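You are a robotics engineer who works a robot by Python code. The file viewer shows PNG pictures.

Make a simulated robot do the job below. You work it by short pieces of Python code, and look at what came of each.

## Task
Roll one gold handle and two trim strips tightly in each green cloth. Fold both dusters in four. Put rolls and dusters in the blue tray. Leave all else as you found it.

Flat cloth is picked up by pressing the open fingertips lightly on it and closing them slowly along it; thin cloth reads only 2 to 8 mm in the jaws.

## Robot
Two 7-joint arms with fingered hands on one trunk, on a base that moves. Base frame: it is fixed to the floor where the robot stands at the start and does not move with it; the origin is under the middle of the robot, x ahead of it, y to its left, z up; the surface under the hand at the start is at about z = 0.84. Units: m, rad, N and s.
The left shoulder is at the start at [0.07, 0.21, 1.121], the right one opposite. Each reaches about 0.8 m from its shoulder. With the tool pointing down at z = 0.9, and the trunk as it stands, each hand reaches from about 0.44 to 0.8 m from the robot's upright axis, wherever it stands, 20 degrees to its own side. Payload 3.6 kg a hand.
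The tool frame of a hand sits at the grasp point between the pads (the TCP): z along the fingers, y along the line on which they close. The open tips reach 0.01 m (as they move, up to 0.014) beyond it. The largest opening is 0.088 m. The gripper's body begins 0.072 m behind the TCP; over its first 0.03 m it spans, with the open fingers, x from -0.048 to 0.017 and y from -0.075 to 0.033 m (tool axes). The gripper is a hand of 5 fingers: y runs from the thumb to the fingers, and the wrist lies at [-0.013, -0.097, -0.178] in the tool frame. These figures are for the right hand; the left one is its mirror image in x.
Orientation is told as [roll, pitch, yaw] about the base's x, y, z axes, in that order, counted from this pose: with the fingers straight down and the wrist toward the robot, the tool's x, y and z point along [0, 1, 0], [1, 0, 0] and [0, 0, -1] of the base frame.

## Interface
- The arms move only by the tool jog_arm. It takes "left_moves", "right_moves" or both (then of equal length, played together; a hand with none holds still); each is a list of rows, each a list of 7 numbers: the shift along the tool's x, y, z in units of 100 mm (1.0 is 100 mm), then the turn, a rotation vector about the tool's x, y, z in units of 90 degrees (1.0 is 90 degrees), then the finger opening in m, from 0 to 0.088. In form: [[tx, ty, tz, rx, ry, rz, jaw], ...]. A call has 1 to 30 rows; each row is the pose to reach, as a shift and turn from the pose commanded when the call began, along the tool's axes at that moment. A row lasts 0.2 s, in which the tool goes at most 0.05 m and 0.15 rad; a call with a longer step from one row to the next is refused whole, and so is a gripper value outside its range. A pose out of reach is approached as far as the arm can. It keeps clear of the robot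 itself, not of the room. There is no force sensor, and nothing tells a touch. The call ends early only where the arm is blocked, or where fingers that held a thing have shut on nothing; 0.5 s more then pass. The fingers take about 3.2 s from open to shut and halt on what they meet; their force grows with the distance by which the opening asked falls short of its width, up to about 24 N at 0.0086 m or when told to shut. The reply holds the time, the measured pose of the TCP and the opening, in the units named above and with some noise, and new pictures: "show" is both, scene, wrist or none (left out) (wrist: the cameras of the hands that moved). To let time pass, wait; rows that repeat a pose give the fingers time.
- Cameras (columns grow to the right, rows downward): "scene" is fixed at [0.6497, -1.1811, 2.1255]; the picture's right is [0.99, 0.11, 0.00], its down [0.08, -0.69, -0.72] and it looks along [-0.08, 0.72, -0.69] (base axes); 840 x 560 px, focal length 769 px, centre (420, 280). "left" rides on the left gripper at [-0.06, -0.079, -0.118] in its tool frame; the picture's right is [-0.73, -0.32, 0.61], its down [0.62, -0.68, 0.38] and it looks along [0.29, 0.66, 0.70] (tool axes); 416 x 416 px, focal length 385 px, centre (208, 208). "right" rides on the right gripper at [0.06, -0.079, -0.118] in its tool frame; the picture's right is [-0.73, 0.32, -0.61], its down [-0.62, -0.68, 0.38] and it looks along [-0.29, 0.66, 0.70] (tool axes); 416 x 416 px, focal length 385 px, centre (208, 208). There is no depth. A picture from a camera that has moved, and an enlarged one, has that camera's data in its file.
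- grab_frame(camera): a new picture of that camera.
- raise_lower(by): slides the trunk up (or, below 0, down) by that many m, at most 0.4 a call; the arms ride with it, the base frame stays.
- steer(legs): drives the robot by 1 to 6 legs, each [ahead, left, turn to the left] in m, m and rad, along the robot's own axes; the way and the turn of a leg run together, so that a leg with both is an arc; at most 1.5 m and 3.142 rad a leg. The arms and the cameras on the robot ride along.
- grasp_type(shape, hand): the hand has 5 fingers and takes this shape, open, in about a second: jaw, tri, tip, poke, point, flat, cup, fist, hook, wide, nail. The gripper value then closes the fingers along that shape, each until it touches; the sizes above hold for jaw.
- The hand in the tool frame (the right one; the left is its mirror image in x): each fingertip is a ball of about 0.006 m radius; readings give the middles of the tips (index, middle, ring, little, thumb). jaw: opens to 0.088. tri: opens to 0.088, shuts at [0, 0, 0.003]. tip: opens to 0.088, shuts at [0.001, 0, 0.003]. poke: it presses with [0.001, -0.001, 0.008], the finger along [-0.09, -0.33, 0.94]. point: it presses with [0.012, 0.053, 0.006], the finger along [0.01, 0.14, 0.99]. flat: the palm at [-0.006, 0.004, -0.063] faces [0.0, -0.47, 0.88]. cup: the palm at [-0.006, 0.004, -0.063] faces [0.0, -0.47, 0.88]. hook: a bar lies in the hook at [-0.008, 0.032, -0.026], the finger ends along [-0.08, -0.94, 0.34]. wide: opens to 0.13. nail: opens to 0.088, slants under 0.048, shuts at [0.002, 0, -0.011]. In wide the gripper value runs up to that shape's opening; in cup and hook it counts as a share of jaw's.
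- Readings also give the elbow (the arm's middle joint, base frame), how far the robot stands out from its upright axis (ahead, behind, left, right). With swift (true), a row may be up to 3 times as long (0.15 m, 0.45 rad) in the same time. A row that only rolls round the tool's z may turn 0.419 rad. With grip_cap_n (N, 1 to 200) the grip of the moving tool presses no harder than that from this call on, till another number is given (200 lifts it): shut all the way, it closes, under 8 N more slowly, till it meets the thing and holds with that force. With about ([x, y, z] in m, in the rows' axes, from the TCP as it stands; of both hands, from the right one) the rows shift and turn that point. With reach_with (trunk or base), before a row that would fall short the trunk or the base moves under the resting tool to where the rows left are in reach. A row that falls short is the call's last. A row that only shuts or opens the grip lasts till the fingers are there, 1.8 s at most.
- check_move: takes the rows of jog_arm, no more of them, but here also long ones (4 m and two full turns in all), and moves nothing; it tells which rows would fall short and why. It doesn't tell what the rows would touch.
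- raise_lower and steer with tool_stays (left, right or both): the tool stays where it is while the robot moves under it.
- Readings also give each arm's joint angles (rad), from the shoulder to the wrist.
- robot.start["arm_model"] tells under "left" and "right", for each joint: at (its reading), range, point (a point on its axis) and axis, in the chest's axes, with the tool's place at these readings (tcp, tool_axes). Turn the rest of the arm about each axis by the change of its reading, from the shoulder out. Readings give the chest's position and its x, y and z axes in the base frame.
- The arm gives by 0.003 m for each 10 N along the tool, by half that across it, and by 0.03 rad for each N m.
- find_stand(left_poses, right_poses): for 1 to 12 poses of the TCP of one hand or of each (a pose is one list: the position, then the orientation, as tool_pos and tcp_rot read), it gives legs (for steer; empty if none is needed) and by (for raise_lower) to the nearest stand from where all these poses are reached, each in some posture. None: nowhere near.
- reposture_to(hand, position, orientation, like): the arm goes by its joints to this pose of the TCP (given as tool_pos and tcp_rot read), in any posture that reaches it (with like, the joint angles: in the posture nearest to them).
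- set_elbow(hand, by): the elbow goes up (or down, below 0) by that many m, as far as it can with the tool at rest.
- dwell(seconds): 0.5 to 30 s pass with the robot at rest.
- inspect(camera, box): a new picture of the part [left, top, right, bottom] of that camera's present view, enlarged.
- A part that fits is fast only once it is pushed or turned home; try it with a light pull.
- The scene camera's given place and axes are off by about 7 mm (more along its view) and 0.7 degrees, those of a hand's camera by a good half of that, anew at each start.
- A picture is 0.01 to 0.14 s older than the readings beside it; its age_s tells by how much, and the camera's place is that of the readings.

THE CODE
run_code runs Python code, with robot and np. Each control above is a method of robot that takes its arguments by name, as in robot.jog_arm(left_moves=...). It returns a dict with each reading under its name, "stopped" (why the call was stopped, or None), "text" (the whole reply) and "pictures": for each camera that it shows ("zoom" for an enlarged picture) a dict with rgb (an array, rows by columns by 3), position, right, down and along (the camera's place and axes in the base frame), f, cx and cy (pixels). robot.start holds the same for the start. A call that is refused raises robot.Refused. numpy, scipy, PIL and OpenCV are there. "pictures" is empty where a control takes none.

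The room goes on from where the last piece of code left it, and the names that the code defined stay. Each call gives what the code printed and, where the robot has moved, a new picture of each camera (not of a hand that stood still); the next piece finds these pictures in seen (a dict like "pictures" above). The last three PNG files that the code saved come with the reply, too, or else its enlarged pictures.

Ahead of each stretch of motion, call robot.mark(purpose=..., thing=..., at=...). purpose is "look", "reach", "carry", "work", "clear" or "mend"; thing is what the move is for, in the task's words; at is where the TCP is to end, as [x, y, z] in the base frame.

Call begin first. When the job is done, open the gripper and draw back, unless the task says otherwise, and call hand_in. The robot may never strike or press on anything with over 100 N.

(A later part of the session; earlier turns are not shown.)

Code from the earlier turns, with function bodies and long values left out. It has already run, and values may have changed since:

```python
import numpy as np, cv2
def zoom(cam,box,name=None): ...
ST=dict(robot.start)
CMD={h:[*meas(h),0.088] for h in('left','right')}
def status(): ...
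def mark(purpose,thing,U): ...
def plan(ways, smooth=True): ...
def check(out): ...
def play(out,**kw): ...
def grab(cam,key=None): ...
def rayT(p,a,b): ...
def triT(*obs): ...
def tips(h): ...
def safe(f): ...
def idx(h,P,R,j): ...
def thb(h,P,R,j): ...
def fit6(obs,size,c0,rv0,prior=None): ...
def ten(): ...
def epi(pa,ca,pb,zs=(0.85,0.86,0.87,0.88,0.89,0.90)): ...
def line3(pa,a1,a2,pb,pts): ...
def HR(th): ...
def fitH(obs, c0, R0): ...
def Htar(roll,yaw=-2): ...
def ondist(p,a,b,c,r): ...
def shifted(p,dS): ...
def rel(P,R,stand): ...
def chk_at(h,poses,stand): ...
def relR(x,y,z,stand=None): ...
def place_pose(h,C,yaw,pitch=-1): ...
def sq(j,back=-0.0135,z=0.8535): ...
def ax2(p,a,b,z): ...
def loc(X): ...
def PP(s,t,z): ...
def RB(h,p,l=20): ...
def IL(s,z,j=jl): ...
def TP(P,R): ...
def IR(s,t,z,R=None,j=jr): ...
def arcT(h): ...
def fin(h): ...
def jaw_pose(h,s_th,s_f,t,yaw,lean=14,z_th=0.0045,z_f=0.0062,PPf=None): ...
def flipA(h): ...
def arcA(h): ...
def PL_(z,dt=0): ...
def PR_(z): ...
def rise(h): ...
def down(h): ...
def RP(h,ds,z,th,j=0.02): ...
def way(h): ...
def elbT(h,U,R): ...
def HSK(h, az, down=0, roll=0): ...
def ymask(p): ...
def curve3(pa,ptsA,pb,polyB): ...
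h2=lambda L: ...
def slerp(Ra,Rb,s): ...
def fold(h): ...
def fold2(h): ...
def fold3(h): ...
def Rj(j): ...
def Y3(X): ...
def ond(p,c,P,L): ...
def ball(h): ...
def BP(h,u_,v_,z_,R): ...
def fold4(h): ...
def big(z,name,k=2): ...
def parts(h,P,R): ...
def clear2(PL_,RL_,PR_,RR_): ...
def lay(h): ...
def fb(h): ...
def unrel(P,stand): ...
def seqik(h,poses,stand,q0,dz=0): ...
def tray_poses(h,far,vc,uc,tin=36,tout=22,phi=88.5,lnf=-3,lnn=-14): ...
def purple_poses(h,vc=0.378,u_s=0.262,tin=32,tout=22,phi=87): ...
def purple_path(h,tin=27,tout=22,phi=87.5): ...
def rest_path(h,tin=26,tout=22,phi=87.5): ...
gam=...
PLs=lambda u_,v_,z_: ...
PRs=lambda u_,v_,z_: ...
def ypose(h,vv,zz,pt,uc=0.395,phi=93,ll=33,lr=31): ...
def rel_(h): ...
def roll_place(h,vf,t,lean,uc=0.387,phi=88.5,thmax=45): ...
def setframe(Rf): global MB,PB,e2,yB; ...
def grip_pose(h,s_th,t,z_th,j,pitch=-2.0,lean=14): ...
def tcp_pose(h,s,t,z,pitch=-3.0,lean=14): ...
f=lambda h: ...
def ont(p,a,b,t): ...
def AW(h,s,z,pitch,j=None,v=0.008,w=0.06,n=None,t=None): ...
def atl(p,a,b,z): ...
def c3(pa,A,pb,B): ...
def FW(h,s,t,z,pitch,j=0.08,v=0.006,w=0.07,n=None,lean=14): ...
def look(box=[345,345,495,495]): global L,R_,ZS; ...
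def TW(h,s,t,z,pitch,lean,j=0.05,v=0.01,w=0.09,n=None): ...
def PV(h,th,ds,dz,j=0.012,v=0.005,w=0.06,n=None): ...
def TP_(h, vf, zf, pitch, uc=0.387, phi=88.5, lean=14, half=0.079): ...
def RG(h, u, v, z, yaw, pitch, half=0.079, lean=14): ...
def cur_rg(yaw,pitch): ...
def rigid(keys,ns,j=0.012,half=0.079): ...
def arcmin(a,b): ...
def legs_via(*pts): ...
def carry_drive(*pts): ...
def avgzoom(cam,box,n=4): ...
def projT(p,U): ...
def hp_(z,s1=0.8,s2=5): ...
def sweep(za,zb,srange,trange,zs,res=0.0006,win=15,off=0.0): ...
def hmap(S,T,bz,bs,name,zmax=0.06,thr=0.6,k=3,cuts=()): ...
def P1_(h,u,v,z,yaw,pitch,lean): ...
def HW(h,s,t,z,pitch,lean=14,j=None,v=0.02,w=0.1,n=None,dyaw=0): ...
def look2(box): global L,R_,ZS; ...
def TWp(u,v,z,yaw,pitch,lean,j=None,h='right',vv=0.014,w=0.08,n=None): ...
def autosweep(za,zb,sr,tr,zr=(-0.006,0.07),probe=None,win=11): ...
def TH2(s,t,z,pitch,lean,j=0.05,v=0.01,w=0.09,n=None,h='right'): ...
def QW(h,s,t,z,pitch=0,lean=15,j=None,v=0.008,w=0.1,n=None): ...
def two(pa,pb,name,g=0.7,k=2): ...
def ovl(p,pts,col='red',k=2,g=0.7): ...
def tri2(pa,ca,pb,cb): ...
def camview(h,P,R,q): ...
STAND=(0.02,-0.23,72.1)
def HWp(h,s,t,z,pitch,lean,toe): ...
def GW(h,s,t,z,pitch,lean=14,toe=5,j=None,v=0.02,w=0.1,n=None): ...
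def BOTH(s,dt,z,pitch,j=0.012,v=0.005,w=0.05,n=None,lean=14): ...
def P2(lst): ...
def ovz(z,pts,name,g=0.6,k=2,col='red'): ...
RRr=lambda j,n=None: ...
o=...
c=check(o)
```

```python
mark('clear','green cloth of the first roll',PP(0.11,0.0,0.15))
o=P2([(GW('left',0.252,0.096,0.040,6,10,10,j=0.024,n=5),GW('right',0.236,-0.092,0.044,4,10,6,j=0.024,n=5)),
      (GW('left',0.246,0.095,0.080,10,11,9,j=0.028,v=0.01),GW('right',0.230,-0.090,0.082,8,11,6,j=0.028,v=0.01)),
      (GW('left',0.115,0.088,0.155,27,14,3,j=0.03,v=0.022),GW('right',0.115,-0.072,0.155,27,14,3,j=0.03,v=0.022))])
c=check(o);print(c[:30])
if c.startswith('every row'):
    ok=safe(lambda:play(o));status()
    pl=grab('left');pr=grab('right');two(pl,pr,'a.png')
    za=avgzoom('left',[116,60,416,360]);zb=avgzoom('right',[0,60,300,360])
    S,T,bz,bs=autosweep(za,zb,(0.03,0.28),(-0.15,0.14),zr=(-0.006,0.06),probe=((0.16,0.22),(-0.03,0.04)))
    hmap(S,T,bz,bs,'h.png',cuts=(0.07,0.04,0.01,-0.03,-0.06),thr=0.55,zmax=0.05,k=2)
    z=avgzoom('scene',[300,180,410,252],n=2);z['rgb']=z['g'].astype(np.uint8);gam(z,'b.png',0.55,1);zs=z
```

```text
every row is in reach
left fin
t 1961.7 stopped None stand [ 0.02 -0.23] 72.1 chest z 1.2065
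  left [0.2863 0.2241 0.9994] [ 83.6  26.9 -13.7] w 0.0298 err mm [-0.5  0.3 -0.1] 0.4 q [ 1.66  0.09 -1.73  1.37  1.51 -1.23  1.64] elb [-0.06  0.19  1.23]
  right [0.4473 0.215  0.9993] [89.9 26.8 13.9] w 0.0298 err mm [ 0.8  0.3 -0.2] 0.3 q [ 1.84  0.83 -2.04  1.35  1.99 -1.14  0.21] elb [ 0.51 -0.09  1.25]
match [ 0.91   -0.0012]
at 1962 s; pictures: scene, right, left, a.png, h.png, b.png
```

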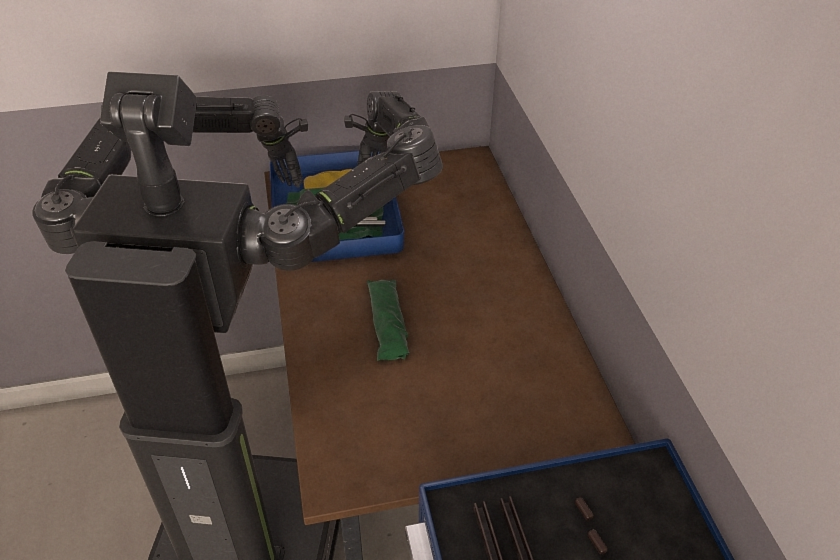

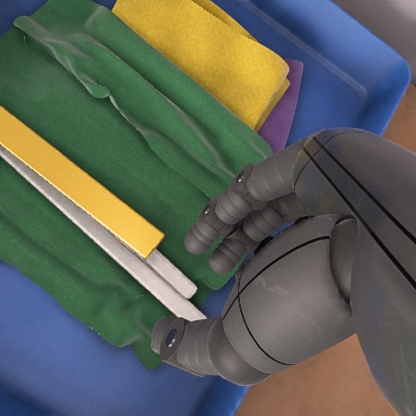

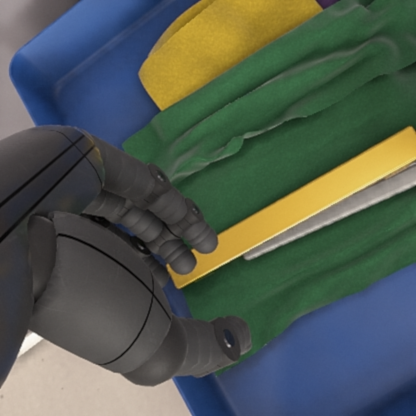

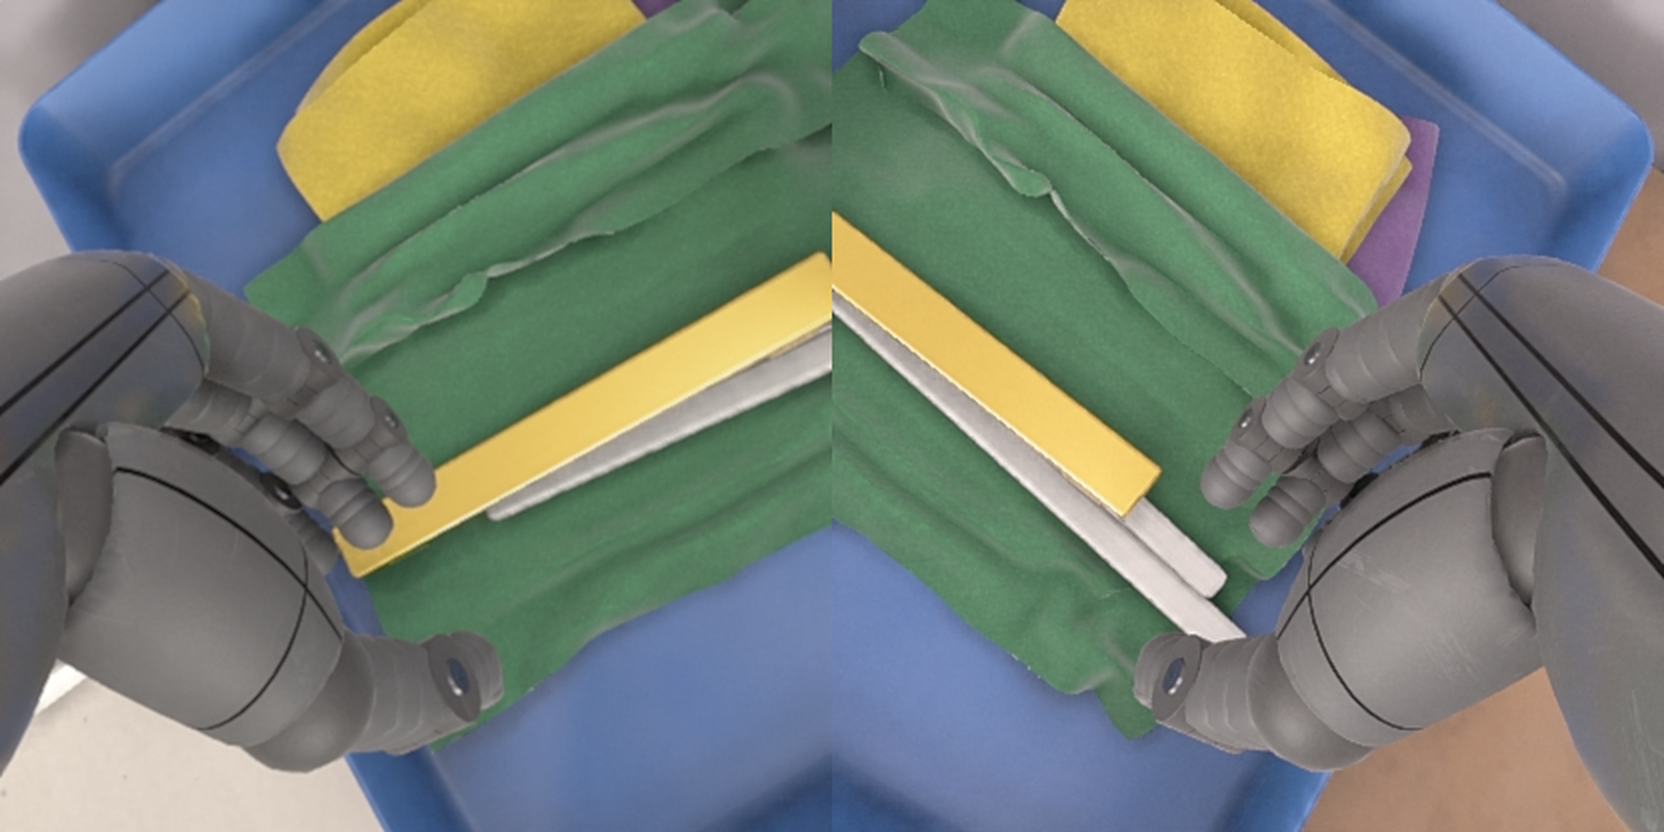

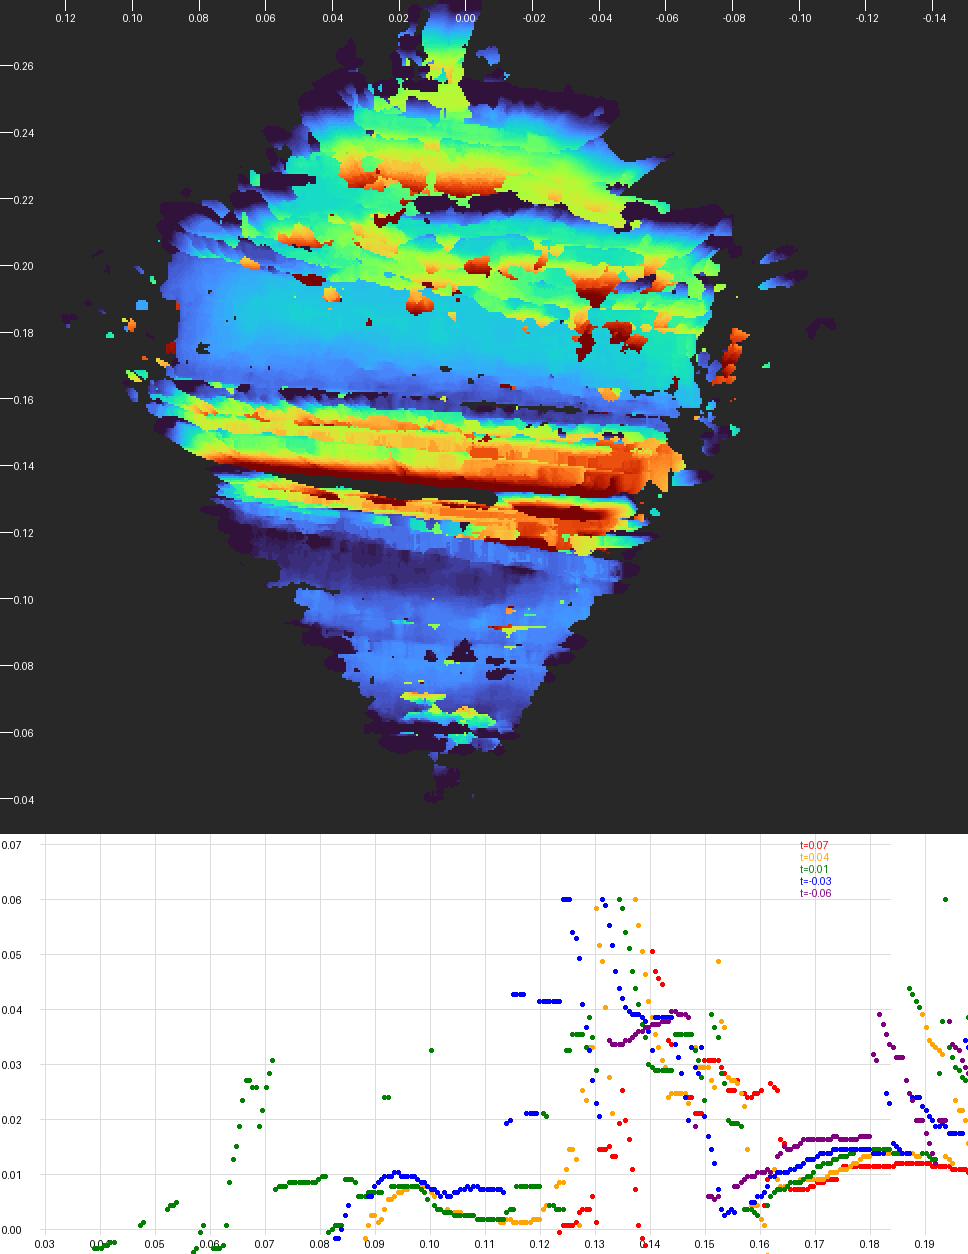

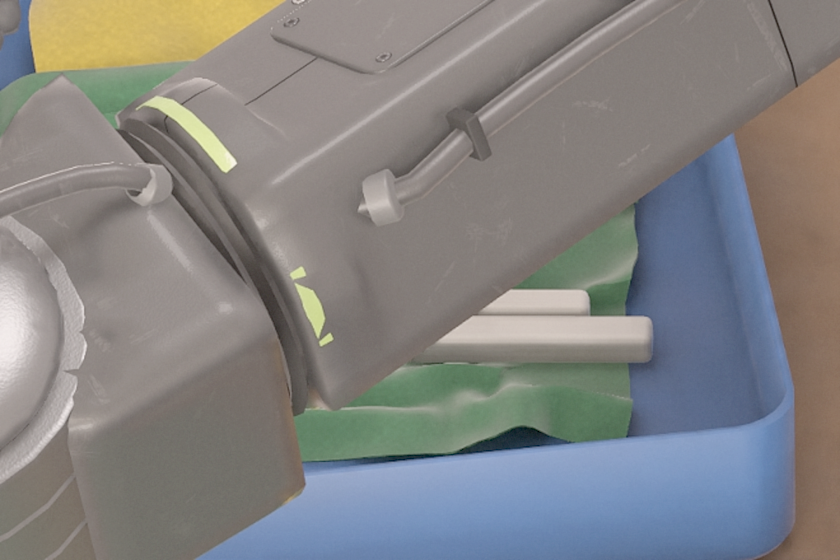

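```python
X,e=triT((pl,411,126.5),(pr,164,233.5));print('handle FR',loc(X),e);zh=loc(X)[2]
print('handle RR',atl(pr,146.5,257.5,zh));
for zz in(0.02,0.023,0.026): print('handle RL',zz,atl(pl,177.5,288.5,zz), 'front edge',atl(pl,217,235,zz))
print('rear strip L end',atl(pl,246,259,0.011),'rear edge',atl(pl,410,187,0.011),atl(pr,165,316,0.011),'front edge',atl(pr,205,318,0.011))
print('front strip R end',atl(pr,196.5,289,0.011),atl(pr,189,298.5,0.011))
print('rear strip R end (scene)',atl(zs,652,325,0.011),'front strip R end (scene)',atl(zs,589,295,0.011),'cloth R edge',atl(zs,630,380,0.002),atl(zs,632,436,0.002),atl(zs,636,210,0.01))
print('near edge',[list(atl(pl,*c,0.002)) for c in((218,374),(262,345),(298,317),(360,291),(412,264))])
print('near edge R',[list(atl(pr,*c,0.002)) for c in((2,260),(60,303),(115,346),(150,370))])
print('left side',atl(pl,184,295,0.002),atl(pl,190,318,0.002),'right side',atl(pr,203,302,0.002),atl(pr,218,288,0.004))
print('outer edge',[list(loc(triT((pl,*a),(pr,*b))[0])) for a,b in(((243,137),(109,95)),((306,116),(145,131)))])
z=zoom('left',[150,200,330,330]);gam(z,'a.png',0.6,2)
z=zoom('right',[90,200,250,360]);gam(z,'b.png',0.6,2)
```

```text
handle FR [ 0.1403 -0.0568  0.0398] [0.0001, 0.0001]
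handle RR [ 0.1199 -0.056   0.0398]
handle RL 0.02 [0.1385 0.1385 0.02  ] front edge [0.1558 0.0915 0.02  ]
handle RL 0.023 [0.1381 0.1376 0.023 ] front edge [0.1552 0.0912 0.023 ]
handle RL 0.026 [0.1377 0.1367 0.026 ] front edge [0.1546 0.0908 0.026 ]
rear strip L end [0.1299 0.0838 0.011 ] rear edge [ 0.1093 -0.0418  0.011 ] [ 0.0937 -0.0928  0.011 ] front edge [ 0.1083 -0.1196  0.011 ]
front strip R end [ 0.1228 -0.1023  0.011 ] [ 0.1139 -0.1013  0.011 ]
rear strip R end (scene) [ 0.1061 -0.1215  0.011 ] front strip R end (scene) [ 0.1255 -0.1022  0.011 ] cloth R edge [ 0.089  -0.1115  0.002 ] [ 0.0599 -0.1085  0.002 ] [ 0.1705 -0.1243  0.01  ]
near edge [[np.float64(0.0703), np.float64(0.1495), np.float64(0.002)], [np.float64(0.0713), np.float64(0.1093), np.float64(0.002)], [np.float64(0.0746), np.float64(0.0754), np.float64(0.002)], [np.float64(0.0673), np.float64(0.0278), np.float64(0.002)], [np.float64(0.0643), np.float64(-0.0126), np.float64(0.002)]]
near edge R [[np.float64(0.0654), np.float64(0.0268), np.float64(0.002)], [np.float64(0.0616), np.float64(-0.0241), np.float64(0.002)], [np.float64(0.0567), np.float64(-0.0747), np.float64(0.002)], [np.float64(0.0554), np.float64(-0.1063), np.float64(0.002)]]
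left side [0.1338 0.1418 0.002 ] [0.1162 0.1468 0.002 ] right side [ 0.1179 -0.114   0.002 ] [ 0.1332 -0.118   0.004 ]
outer edge [[np.float64(0.2059), np.float64(0.0342), np.float64(0.0255)], [np.float64(0.187), np.float64(-0.0063), np.float64(0.0495)]]
at 1962 s; pictures: a.png, b.png
```

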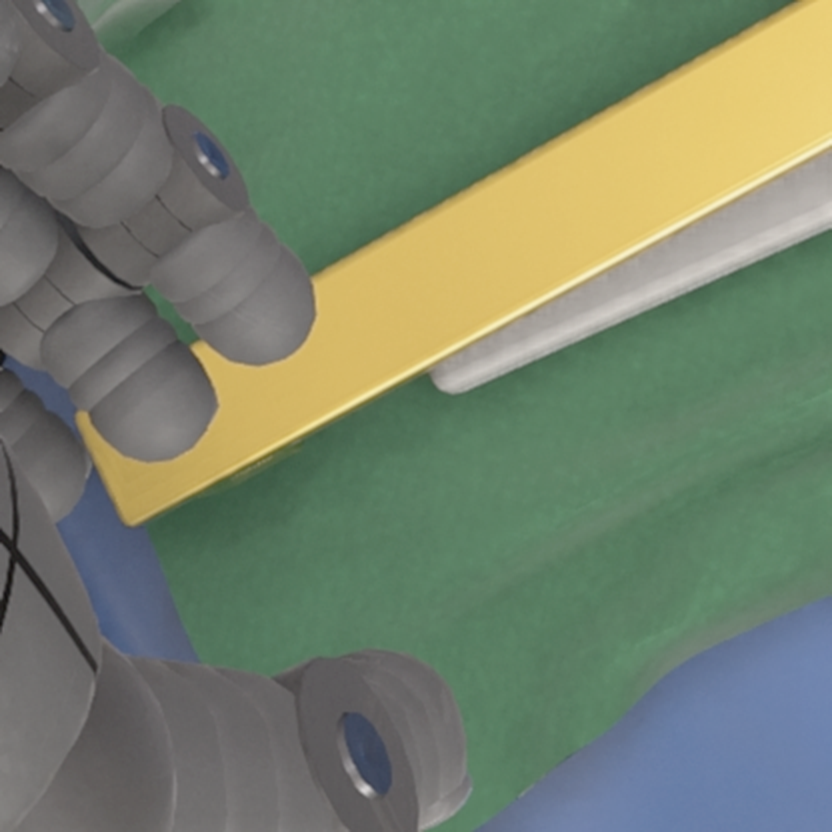

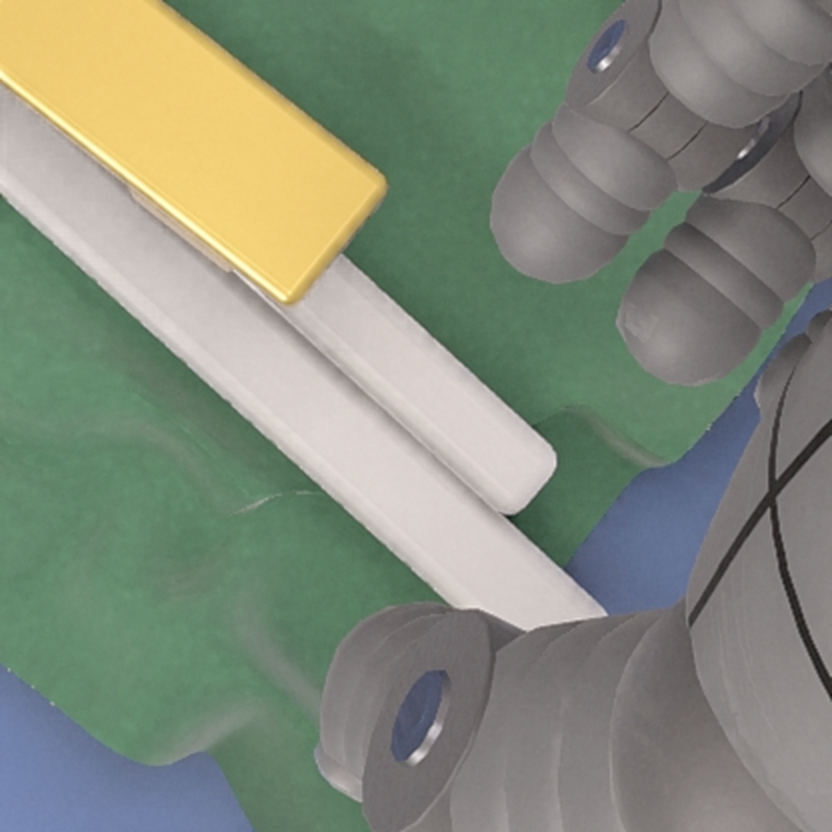

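```python
mark('reach','gold handle',PP(0.1425,0.07,0.028))
o=P2([(GW('left',0.140,0.072,0.075,2,14,5.6,j=0.038,v=0.014,w=0.08),GW('right',0.100,-0.085,0.150,15,14,8,j=0.045,v=0.014,w=0.08)),
      (GW('left',0.1425,0.070,0.0295,0,14,5.6,j=0.038,v=0.007),GW('right',0.095,-0.088,0.135,8,12,10,j=0.045,v=0.014,w=0.08))])
print(min(clear2(a[0],a[1],b[0],b[1])[0] for a,b in zip(o['left'],o['right'])))
c=check(o);print(c[:30])
if c.startswith('every row'):
    ok=safe(lambda:play(o));status();print(loc(tips('left')))
    pl=grab('left');pr=grab('right');two(pl,pr,'a.png')
```

```text
(0.104, 'cam', 'cam')
every row is in reach
left fin
t 1965.0 stopped None stand [ 0.02 -0.23] 72.1 chest z 1.2075
  left [0.306  0.2505 0.8738] [ 80.9   0.3 -13.9] w 0.0375 err mm [-0.3  0.2 -0.2] 0.4 q [ 1.47 -0.02 -1.98  1.38  0.78 -1.06  2.02] elb [-0.03  0.18  1.16]
  right [0.462  0.1938 0.9796] [96.6  7.9 11.8] w 0.0437 err mm [0.7 0.1 0.1] 0.2 q [ 1.8   1.1  -2.01  1.64  1.83 -0.81  0.07] elb [ 0.54 -0.16  1.23]
[[0.1654 0.0622 0.0274]
 [0.1681 0.076  0.0244]
 [0.1696 0.0899 0.0237]
 [0.1727 0.104  0.0298]
 [0.1177 0.0723 0.0275]]
at 1965 s; pictures: scene, right, left, a.png
```

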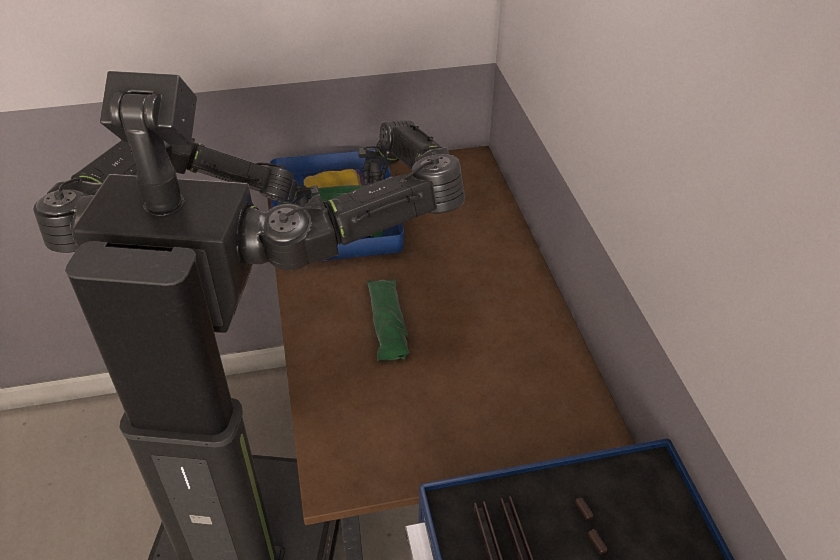

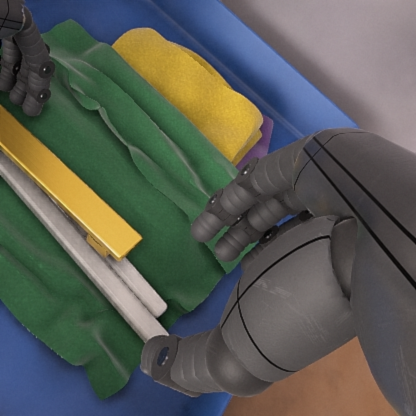

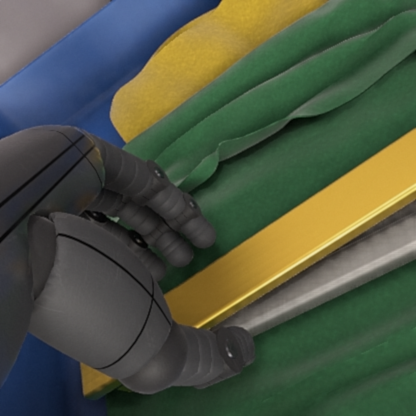

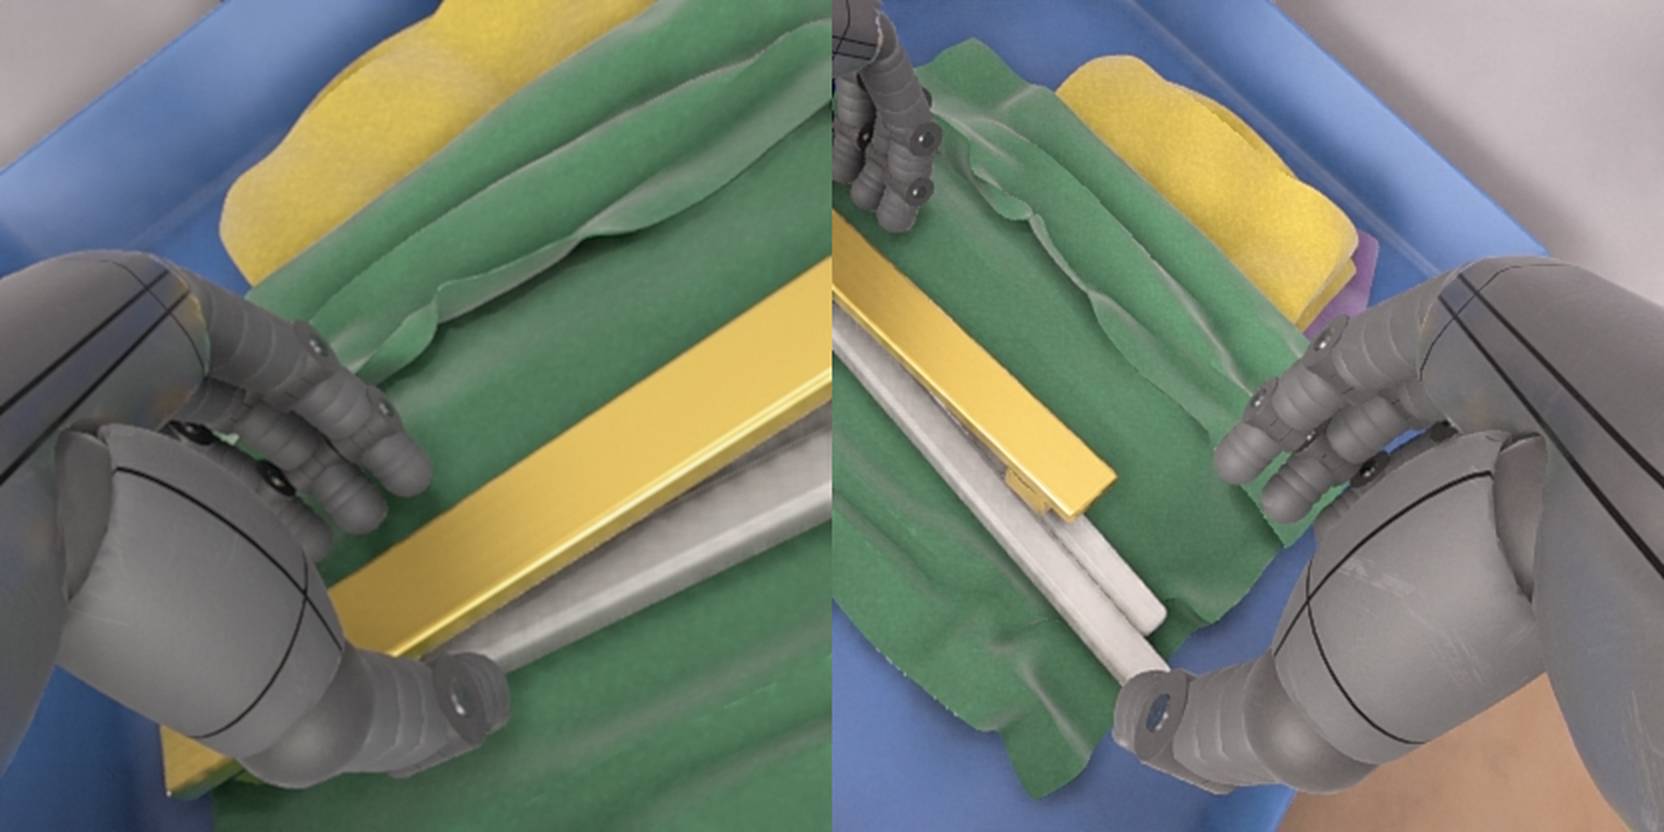

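```python
o=plan({'left':[GW('left',0.1425,0.070,0.0300,0,14,5.6,j=0.010,n=8)]})
ok=safe(lambda:play(o,grip_cap_n=12));status();print(loc(tips('left')))
if ok and ST['left_grip_width']>0.014:
    mark('carry','gold handle',PP(0.22,0.06,0.10))
    o=plan({'left':[GW('left',0.143,0.066,0.045,0,12,5.6,j=0.010,v=0.004),GW('left',0.155,0.058,0.085,0,10,5,j=0.010,v=0.008)]})
    c=check(o);print(c[:30])
    if c.startswith('every row'): ok=safe(lambda:play(o));status()
pl=grab('left');pr=grab('right');two(pl,pr,'a.png')
```

```text
t 1967.6 stopped None stand [ 0.02 -0.23] 72.1 chest z 1.2075
  left [0.306  0.2508 0.8761] [ 80.8   0.1 -14. ] w 0.018 err mm [-0.3  0.5  1.6] 0.3 q [ 1.48 -0.02 -1.98  1.39  0.78 -1.06  2.02] elb [-0.03  0.18  1.17]
  right [0.4614 0.1935 0.9796] [96.6  8.  11.8] w 0.0437 err mm [ 0.1 -0.3  0.1] 0.2 q [ 1.79  1.1  -2.01  1.64  1.83 -0.81  0.07] elb [ 0.54 -0.16  1.23]
[[0.1547 0.0634 0.0308]
 [0.1594 0.0762 0.0264]
 [0.1612 0.0914 0.0258]
 [0.1605 0.1056 0.0326]
 [0.134  0.0702 0.0303]]
every row is in reach
left fin
STOP stopped in row 7 (left hand): the held thing left the tool; the commanded pose is now the measured one ['left'] t: 1969.3
left_tool_pos: [0.2161, 0.341, 0.9038]
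left_tcp_rot: [-0.196, 0.005, 1.744]
left_grip_width: 0.0112
left_shape: jaw
left_fingertips: [[-0.0052, 0.0116, 0.0036], [0.0091, 0.0109, 0.0042], [0.023, 0.0115, -0.0001], [0.0365, 0.0123, -0.011], [-0.0007, -0.0112, 0.0023]]
left_joint angles: [1.478, -0.028, -1.868, 1.363, 0.829, -1.176, 1.897]
left_elbow: [-0.084, 0.16, 1.167]
right_tool_pos: [0.3764, 0.3301, 0.9795]
right_tcp_rot: [0.206, 0.14, 2.009]
right_grip_width: 0.0437
right_shape: jaw
right_fingertips: [[0.0049, 0.0275, 0.0029], [-0.0105, 0.0274, 0.003], [-0.0235, 0.0275, 0.0004], 
t 1969.3 stopped stopped in row 7 (left hand): the held thing left the tool; the commanded pose is now the measured one stand [ 0.02 -0.23] 72.1 chest z 1.2035
  left [0.3131 0.2548 0.9038] [ 81.4   0.3 -11.2] w 0.0112 err mm [ -5.9  -7.3 -25.7] 1.3 q [ 1.48 -0.03 -1.87  1.36  0.83 -1.18  1.9 ] elb [-0.03  0.18  1.17]
  right [0.4617 0.1936 0.9795] [96.6  8.  11.8] w 0.0437 err mm [ 0.4 -0.2  0. ] 0.2 q [ 1.8   1.1  -2.    1.64  1.83 -0.82  0.07] elb [ 0.54 -0.16  1.23]
t 1969.3 stopped stopped in row 7 (left hand): the held thing left the tool; the commanded pose is now the measured one stand [ 0.02 -0.23] 72.1 chest z 1.2035
  left [0.3131 0.2548 0.9038] [ 81.4   0.3 -11.2] w 0.0112 err mm [0. 0. 0.] 0.0 q [ 1.48 -0.03 -1.87  1.36  0.83 -1.18  1.9 ] elb [-0.03  0.18  1.17]
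  right [0.4617 0.1936 0.9795] [96.6  8.  11.8] w 0.0437 err mm [ 0.4 -0.2  0. ] 0.2 q [ 1.8   1.1  -2.    1.64  1.83 -0.82  0.07] elb [ 0.54 -0.16  1.23]
at 1969 s; pictures: scene, left, a.png
```

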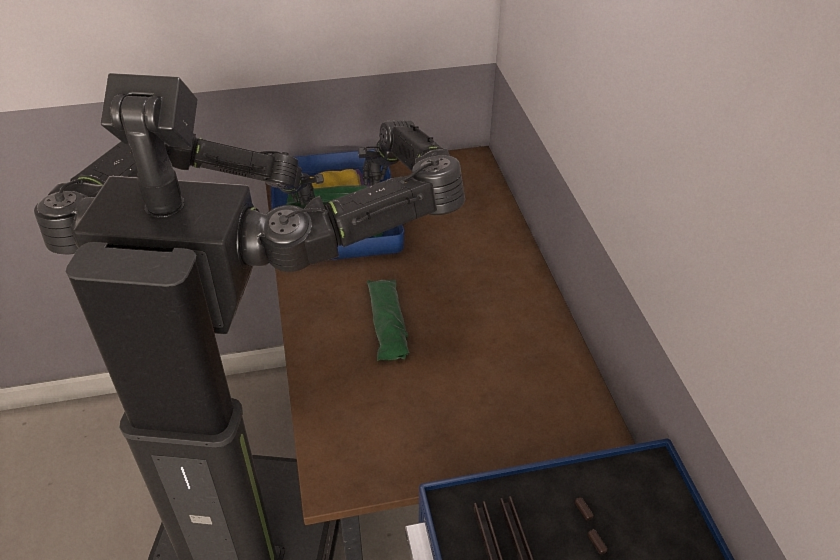

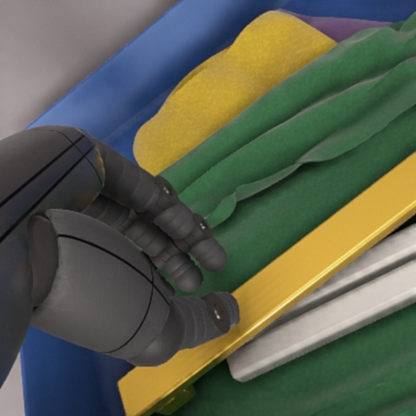

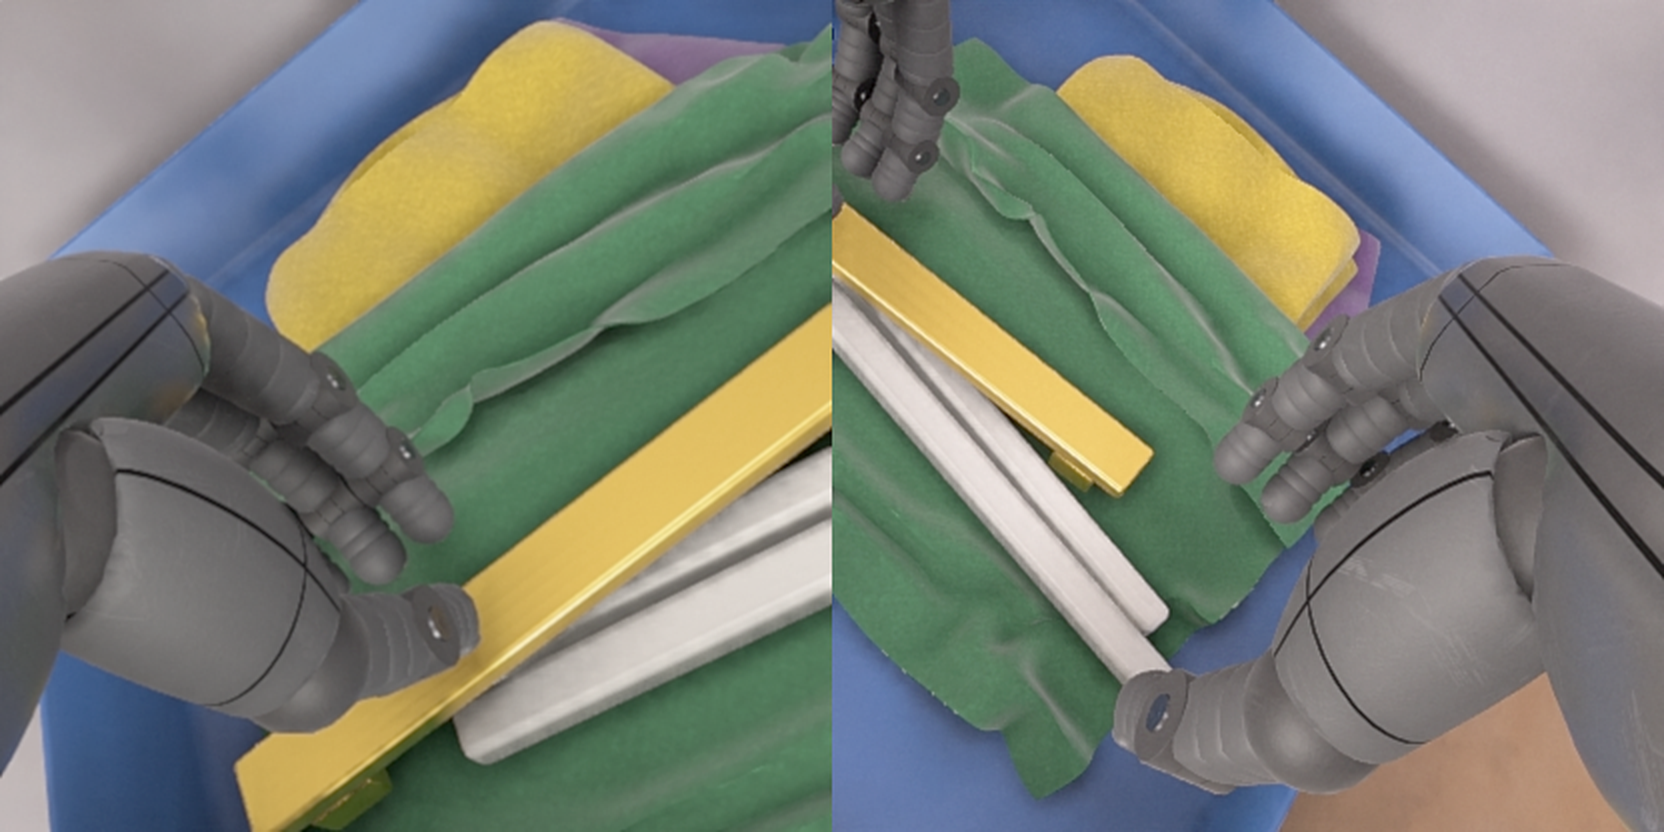

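```python
CMD['left'][2]=0.011
zl=avgzoom('left',[100,260,320,416],n=2);zl['rgb']=zl['g'].astype(np.uint8);gam(zl,'a.png',0.6,2)
zr=avgzoom('right',[60,170,200,340],n=2);zr['rgb']=zr['g'].astype(np.uint8);gam(zr,'b.png',0.6,2)
# handle's top edges seen by both cameras
def edge3(pa,a1,a2,pb,b):
    o,d1=rayT(pa,*a1);_,d2=rayT(pa,*a2);n=np.cross(d1,d2);o2,d3=rayT(pb,*b);return loc(o2+d3*((o-o2)@n)/(d3@n))
print('front edge',edge3(pl,(240,290),(415,155),pr,(60,143)),edge3(pl,(240,290),(415,155),pr,(160,226)))
print('rear edge',edge3(pl,(250,335),(415,202),pr,(60,181)),edge3(pl,(250,335),(415,202),pr,(145,246)))
for zz in(0.022,0.025,0.028): print(zz,'FL',atl(pl,118,381,zz),'FR',atl(pr,160.5,226.5,zz),'RR',atl(pr,145,246,zz))
```

```text
front edge [ 0.1752  0.0429 -0.007 ] [ 0.1531 -0.0614  0.039 ]
rear edge [ 0.8935  0.5385 -1.7226] [-1.018  -0.0908  2.5975]
0.022 FL [0.1562 0.1348 0.022 ] FR [ 0.162  -0.0616  0.022 ] RR [ 0.1424 -0.0626  0.022 ]
0.025 FL [0.1545 0.1329 0.025 ] FR [ 0.1605 -0.0617  0.025 ] RR [ 0.1411 -0.0626  0.025 ]
0.028 FL [0.1528 0.131  0.028 ] FR [ 0.1589 -0.0617  0.028 ] RR [ 0.1397 -0.0626  0.028 ]
at 1969 s; pictures: a.png, b.png
```

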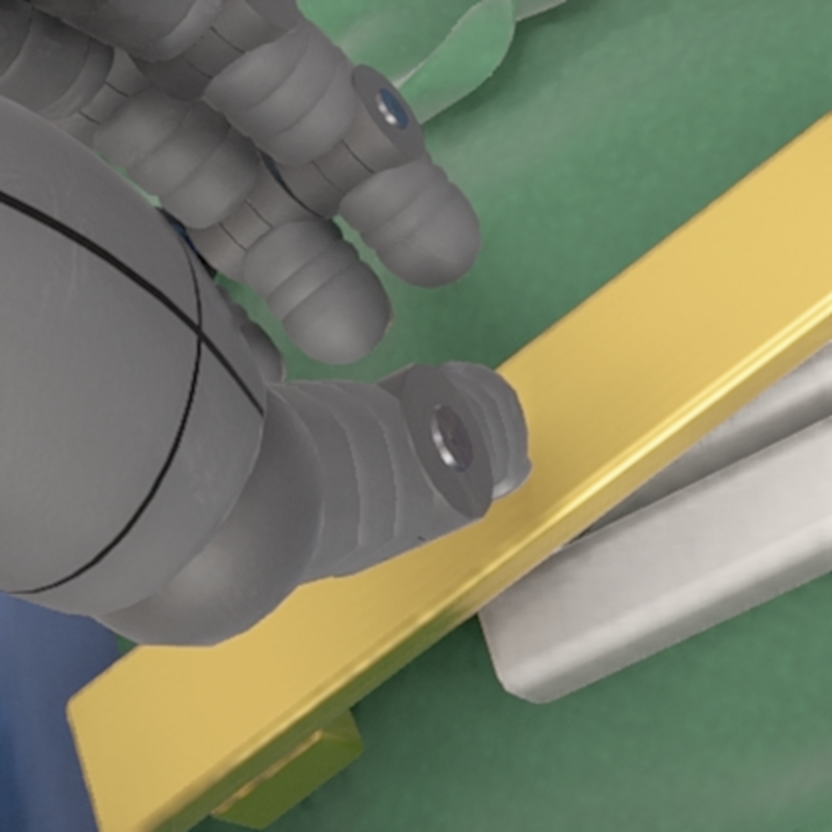

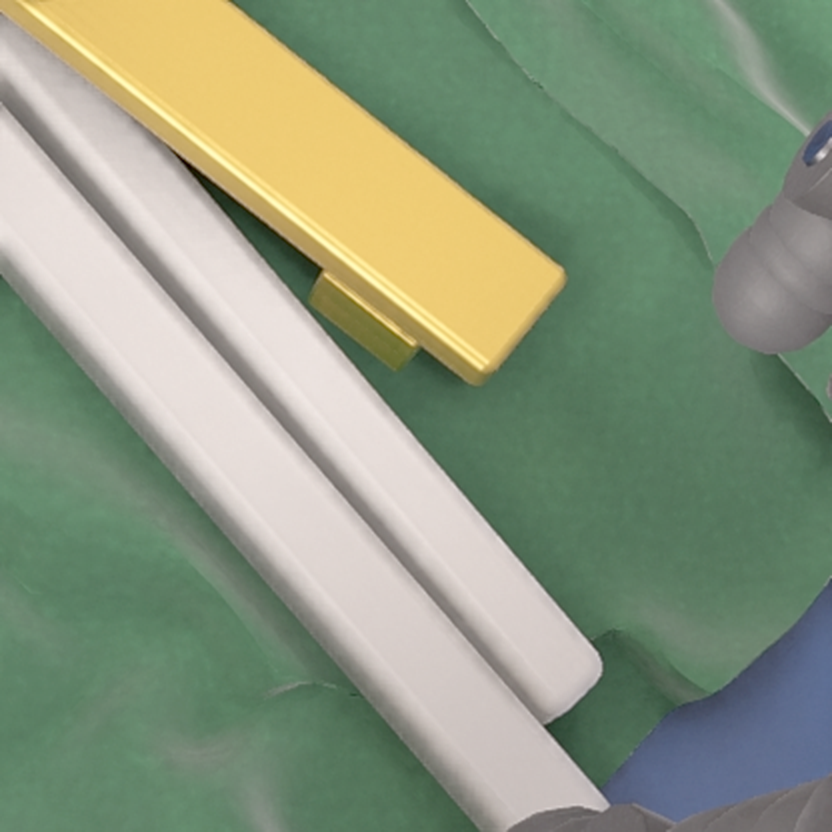

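```python
mark('mend','gold handle',PP(0.1465,0.05,0.02))
o=plan({'left':[GW('left',0.1465,0.052,0.048,4,4,0,j=0.036,v=0.008,n=6),GW('left',0.1465,0.050,0.0195,4,3,-2,j=0.036,v=0.005)]})
print(min(clear2(a[0],a[1],CMD['right'][0],CMD['right'][1])[0] for a in o['left']))
r=seqik('left',[(a[0],a[1]) for a in o['left']],STAND,ST['left_joint angles']);print(np.round(min(x[1] for x in r),2))
c=check(o);print(c[:30])
if c.startswith('every row'):
    ok=safe(lambda:play(o));status();print(loc(tips('left')))
    pl=grab('left');pr=grab('right');two(pl,pr,'a.png')
```

```text
(0.084, 'cam', 'tcp')
0.16
every row is in reach
left fin
t 1972.1 stopped None stand [ 0.02 -0.23] 72.1 chest z 1.2038
  left [0.3268 0.2533 0.8643] [88.6  4.1 -3. ] w 0.0363 err mm [0.2 0.2 0.3] 0.2 q [ 1.28 -0.21 -1.71  1.01  0.78 -1.34  1.7 ] elb [0.02 0.14 1.12]
  right [0.4616 0.1937 0.9796] [96.6  8.  11.8] w 0.0437 err mm [ 0.3 -0.   0.1] 0.2 q [ 1.8   1.1  -2.    1.64  1.83 -0.82  0.07] elb [ 0.54 -0.16  1.23]
[[0.1705 0.046  0.015 ]
 [0.1695 0.0598 0.0146]
 [0.1705 0.0733 0.0164]
 [0.1719 0.0866 0.0263]
 [0.1228 0.0486 0.0193]]
at 1972 s; pictures: scene, left, a.png
```

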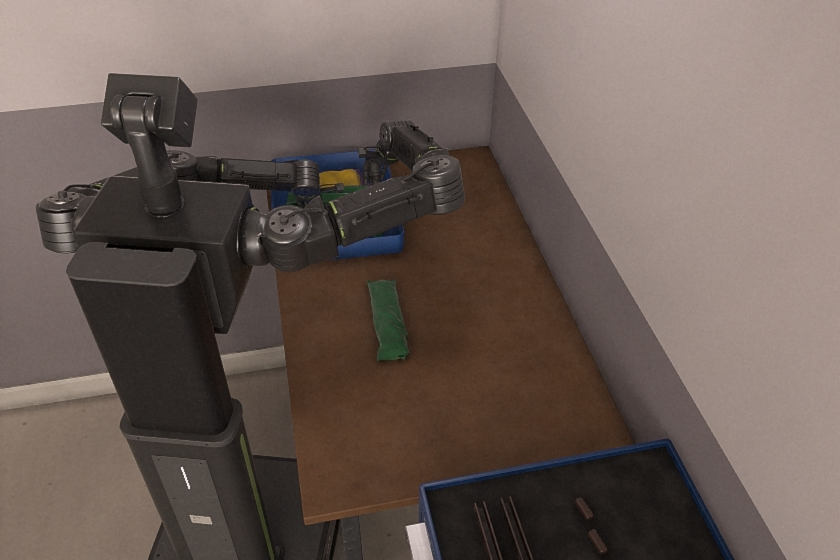

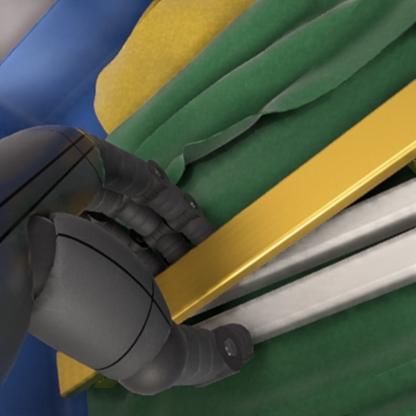

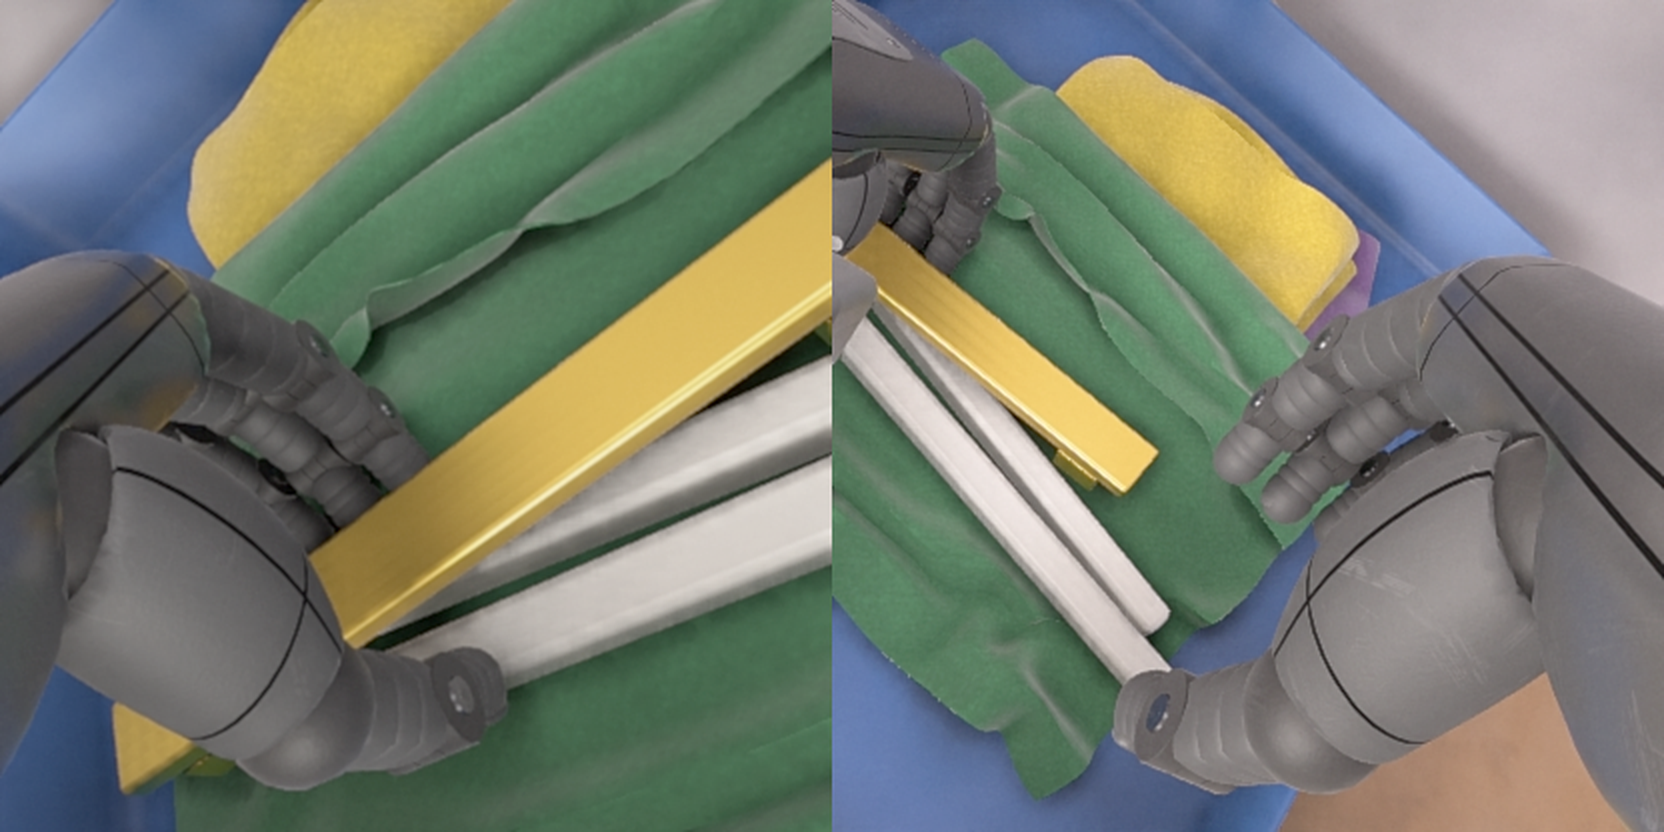

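```python
o=plan({'left':[GW('left',0.1465,0.050,0.0185,3,3,-2,j=0.010,n=8)]})
ok=safe(lambda:play(o,grip_cap_n=9));status();print(loc(tips('left')))
if ok and ST['left_grip_width']>0.014:
    mark('carry','gold handle',PP(0.15,0.04,0.045))
    o=plan({'left':[GW('left',0.147,0.048,0.030,3,3,-2,j=0.010,v=0.003),GW('left',0.149,0.044,0.046,3,3,-2,j=0.010,v=0.005)]})
    c=check(o);print(c[:30])
    if c.startswith('every row'): ok=safe(lambda:play(o));status()
pl=grab('left');pr=grab('right');two(pl,pr,'a.png')
```

```text
t 1974.0 stopped None stand [ 0.02 -0.23] 72.1 chest z 1.2038
  left [0.327  0.253  0.8637] [88.5  3.1 -3. ] w 0.0226 err mm [ 0.5 -0.1  0.7] 0.2 q [ 1.28 -0.21 -1.72  1.01  0.76 -1.34  1.72] elb [0.02 0.14 1.12]
  right [0.4616 0.1936 0.9795] [96.6  8.  11.8] w 0.0437 err mm [ 0.3 -0.1  0. ] 0.2 q [ 1.8   1.1  -2.    1.64  1.83 -0.82  0.07] elb [ 0.54 -0.16  1.23]
[[0.1628 0.0446 0.0164]
 [0.1626 0.0585 0.0154]
 [0.1644 0.0727 0.0168]
 [0.161  0.0868 0.0263]
 [0.1328 0.0493 0.0193]]
every row is in reach
left fin
t 1976.2 stopped None stand [ 0.02 -0.23] 72.1 chest z 1.2037
  left [0.3327 0.2552 0.8904] [88.5  3.1 -3. ] w 0.0223 err mm [ 0.  -0.1 -0.1] 0.2 q [ 1.32 -0.21 -1.68  1.03  0.78 -1.38  1.69] elb [0.02 0.14 1.13]
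  right [0.4618 0.1938 0.9795] [96.6  8.  11.8] w 0.0437 err mm [0.4 0.  0. ] 0.2 q [ 1.8   1.1  -2.    1.64  1.83 -0.82  0.07] elb [ 0.54 -0.16  1.23]
at 1976 s; pictures: scene, left, a.png
```

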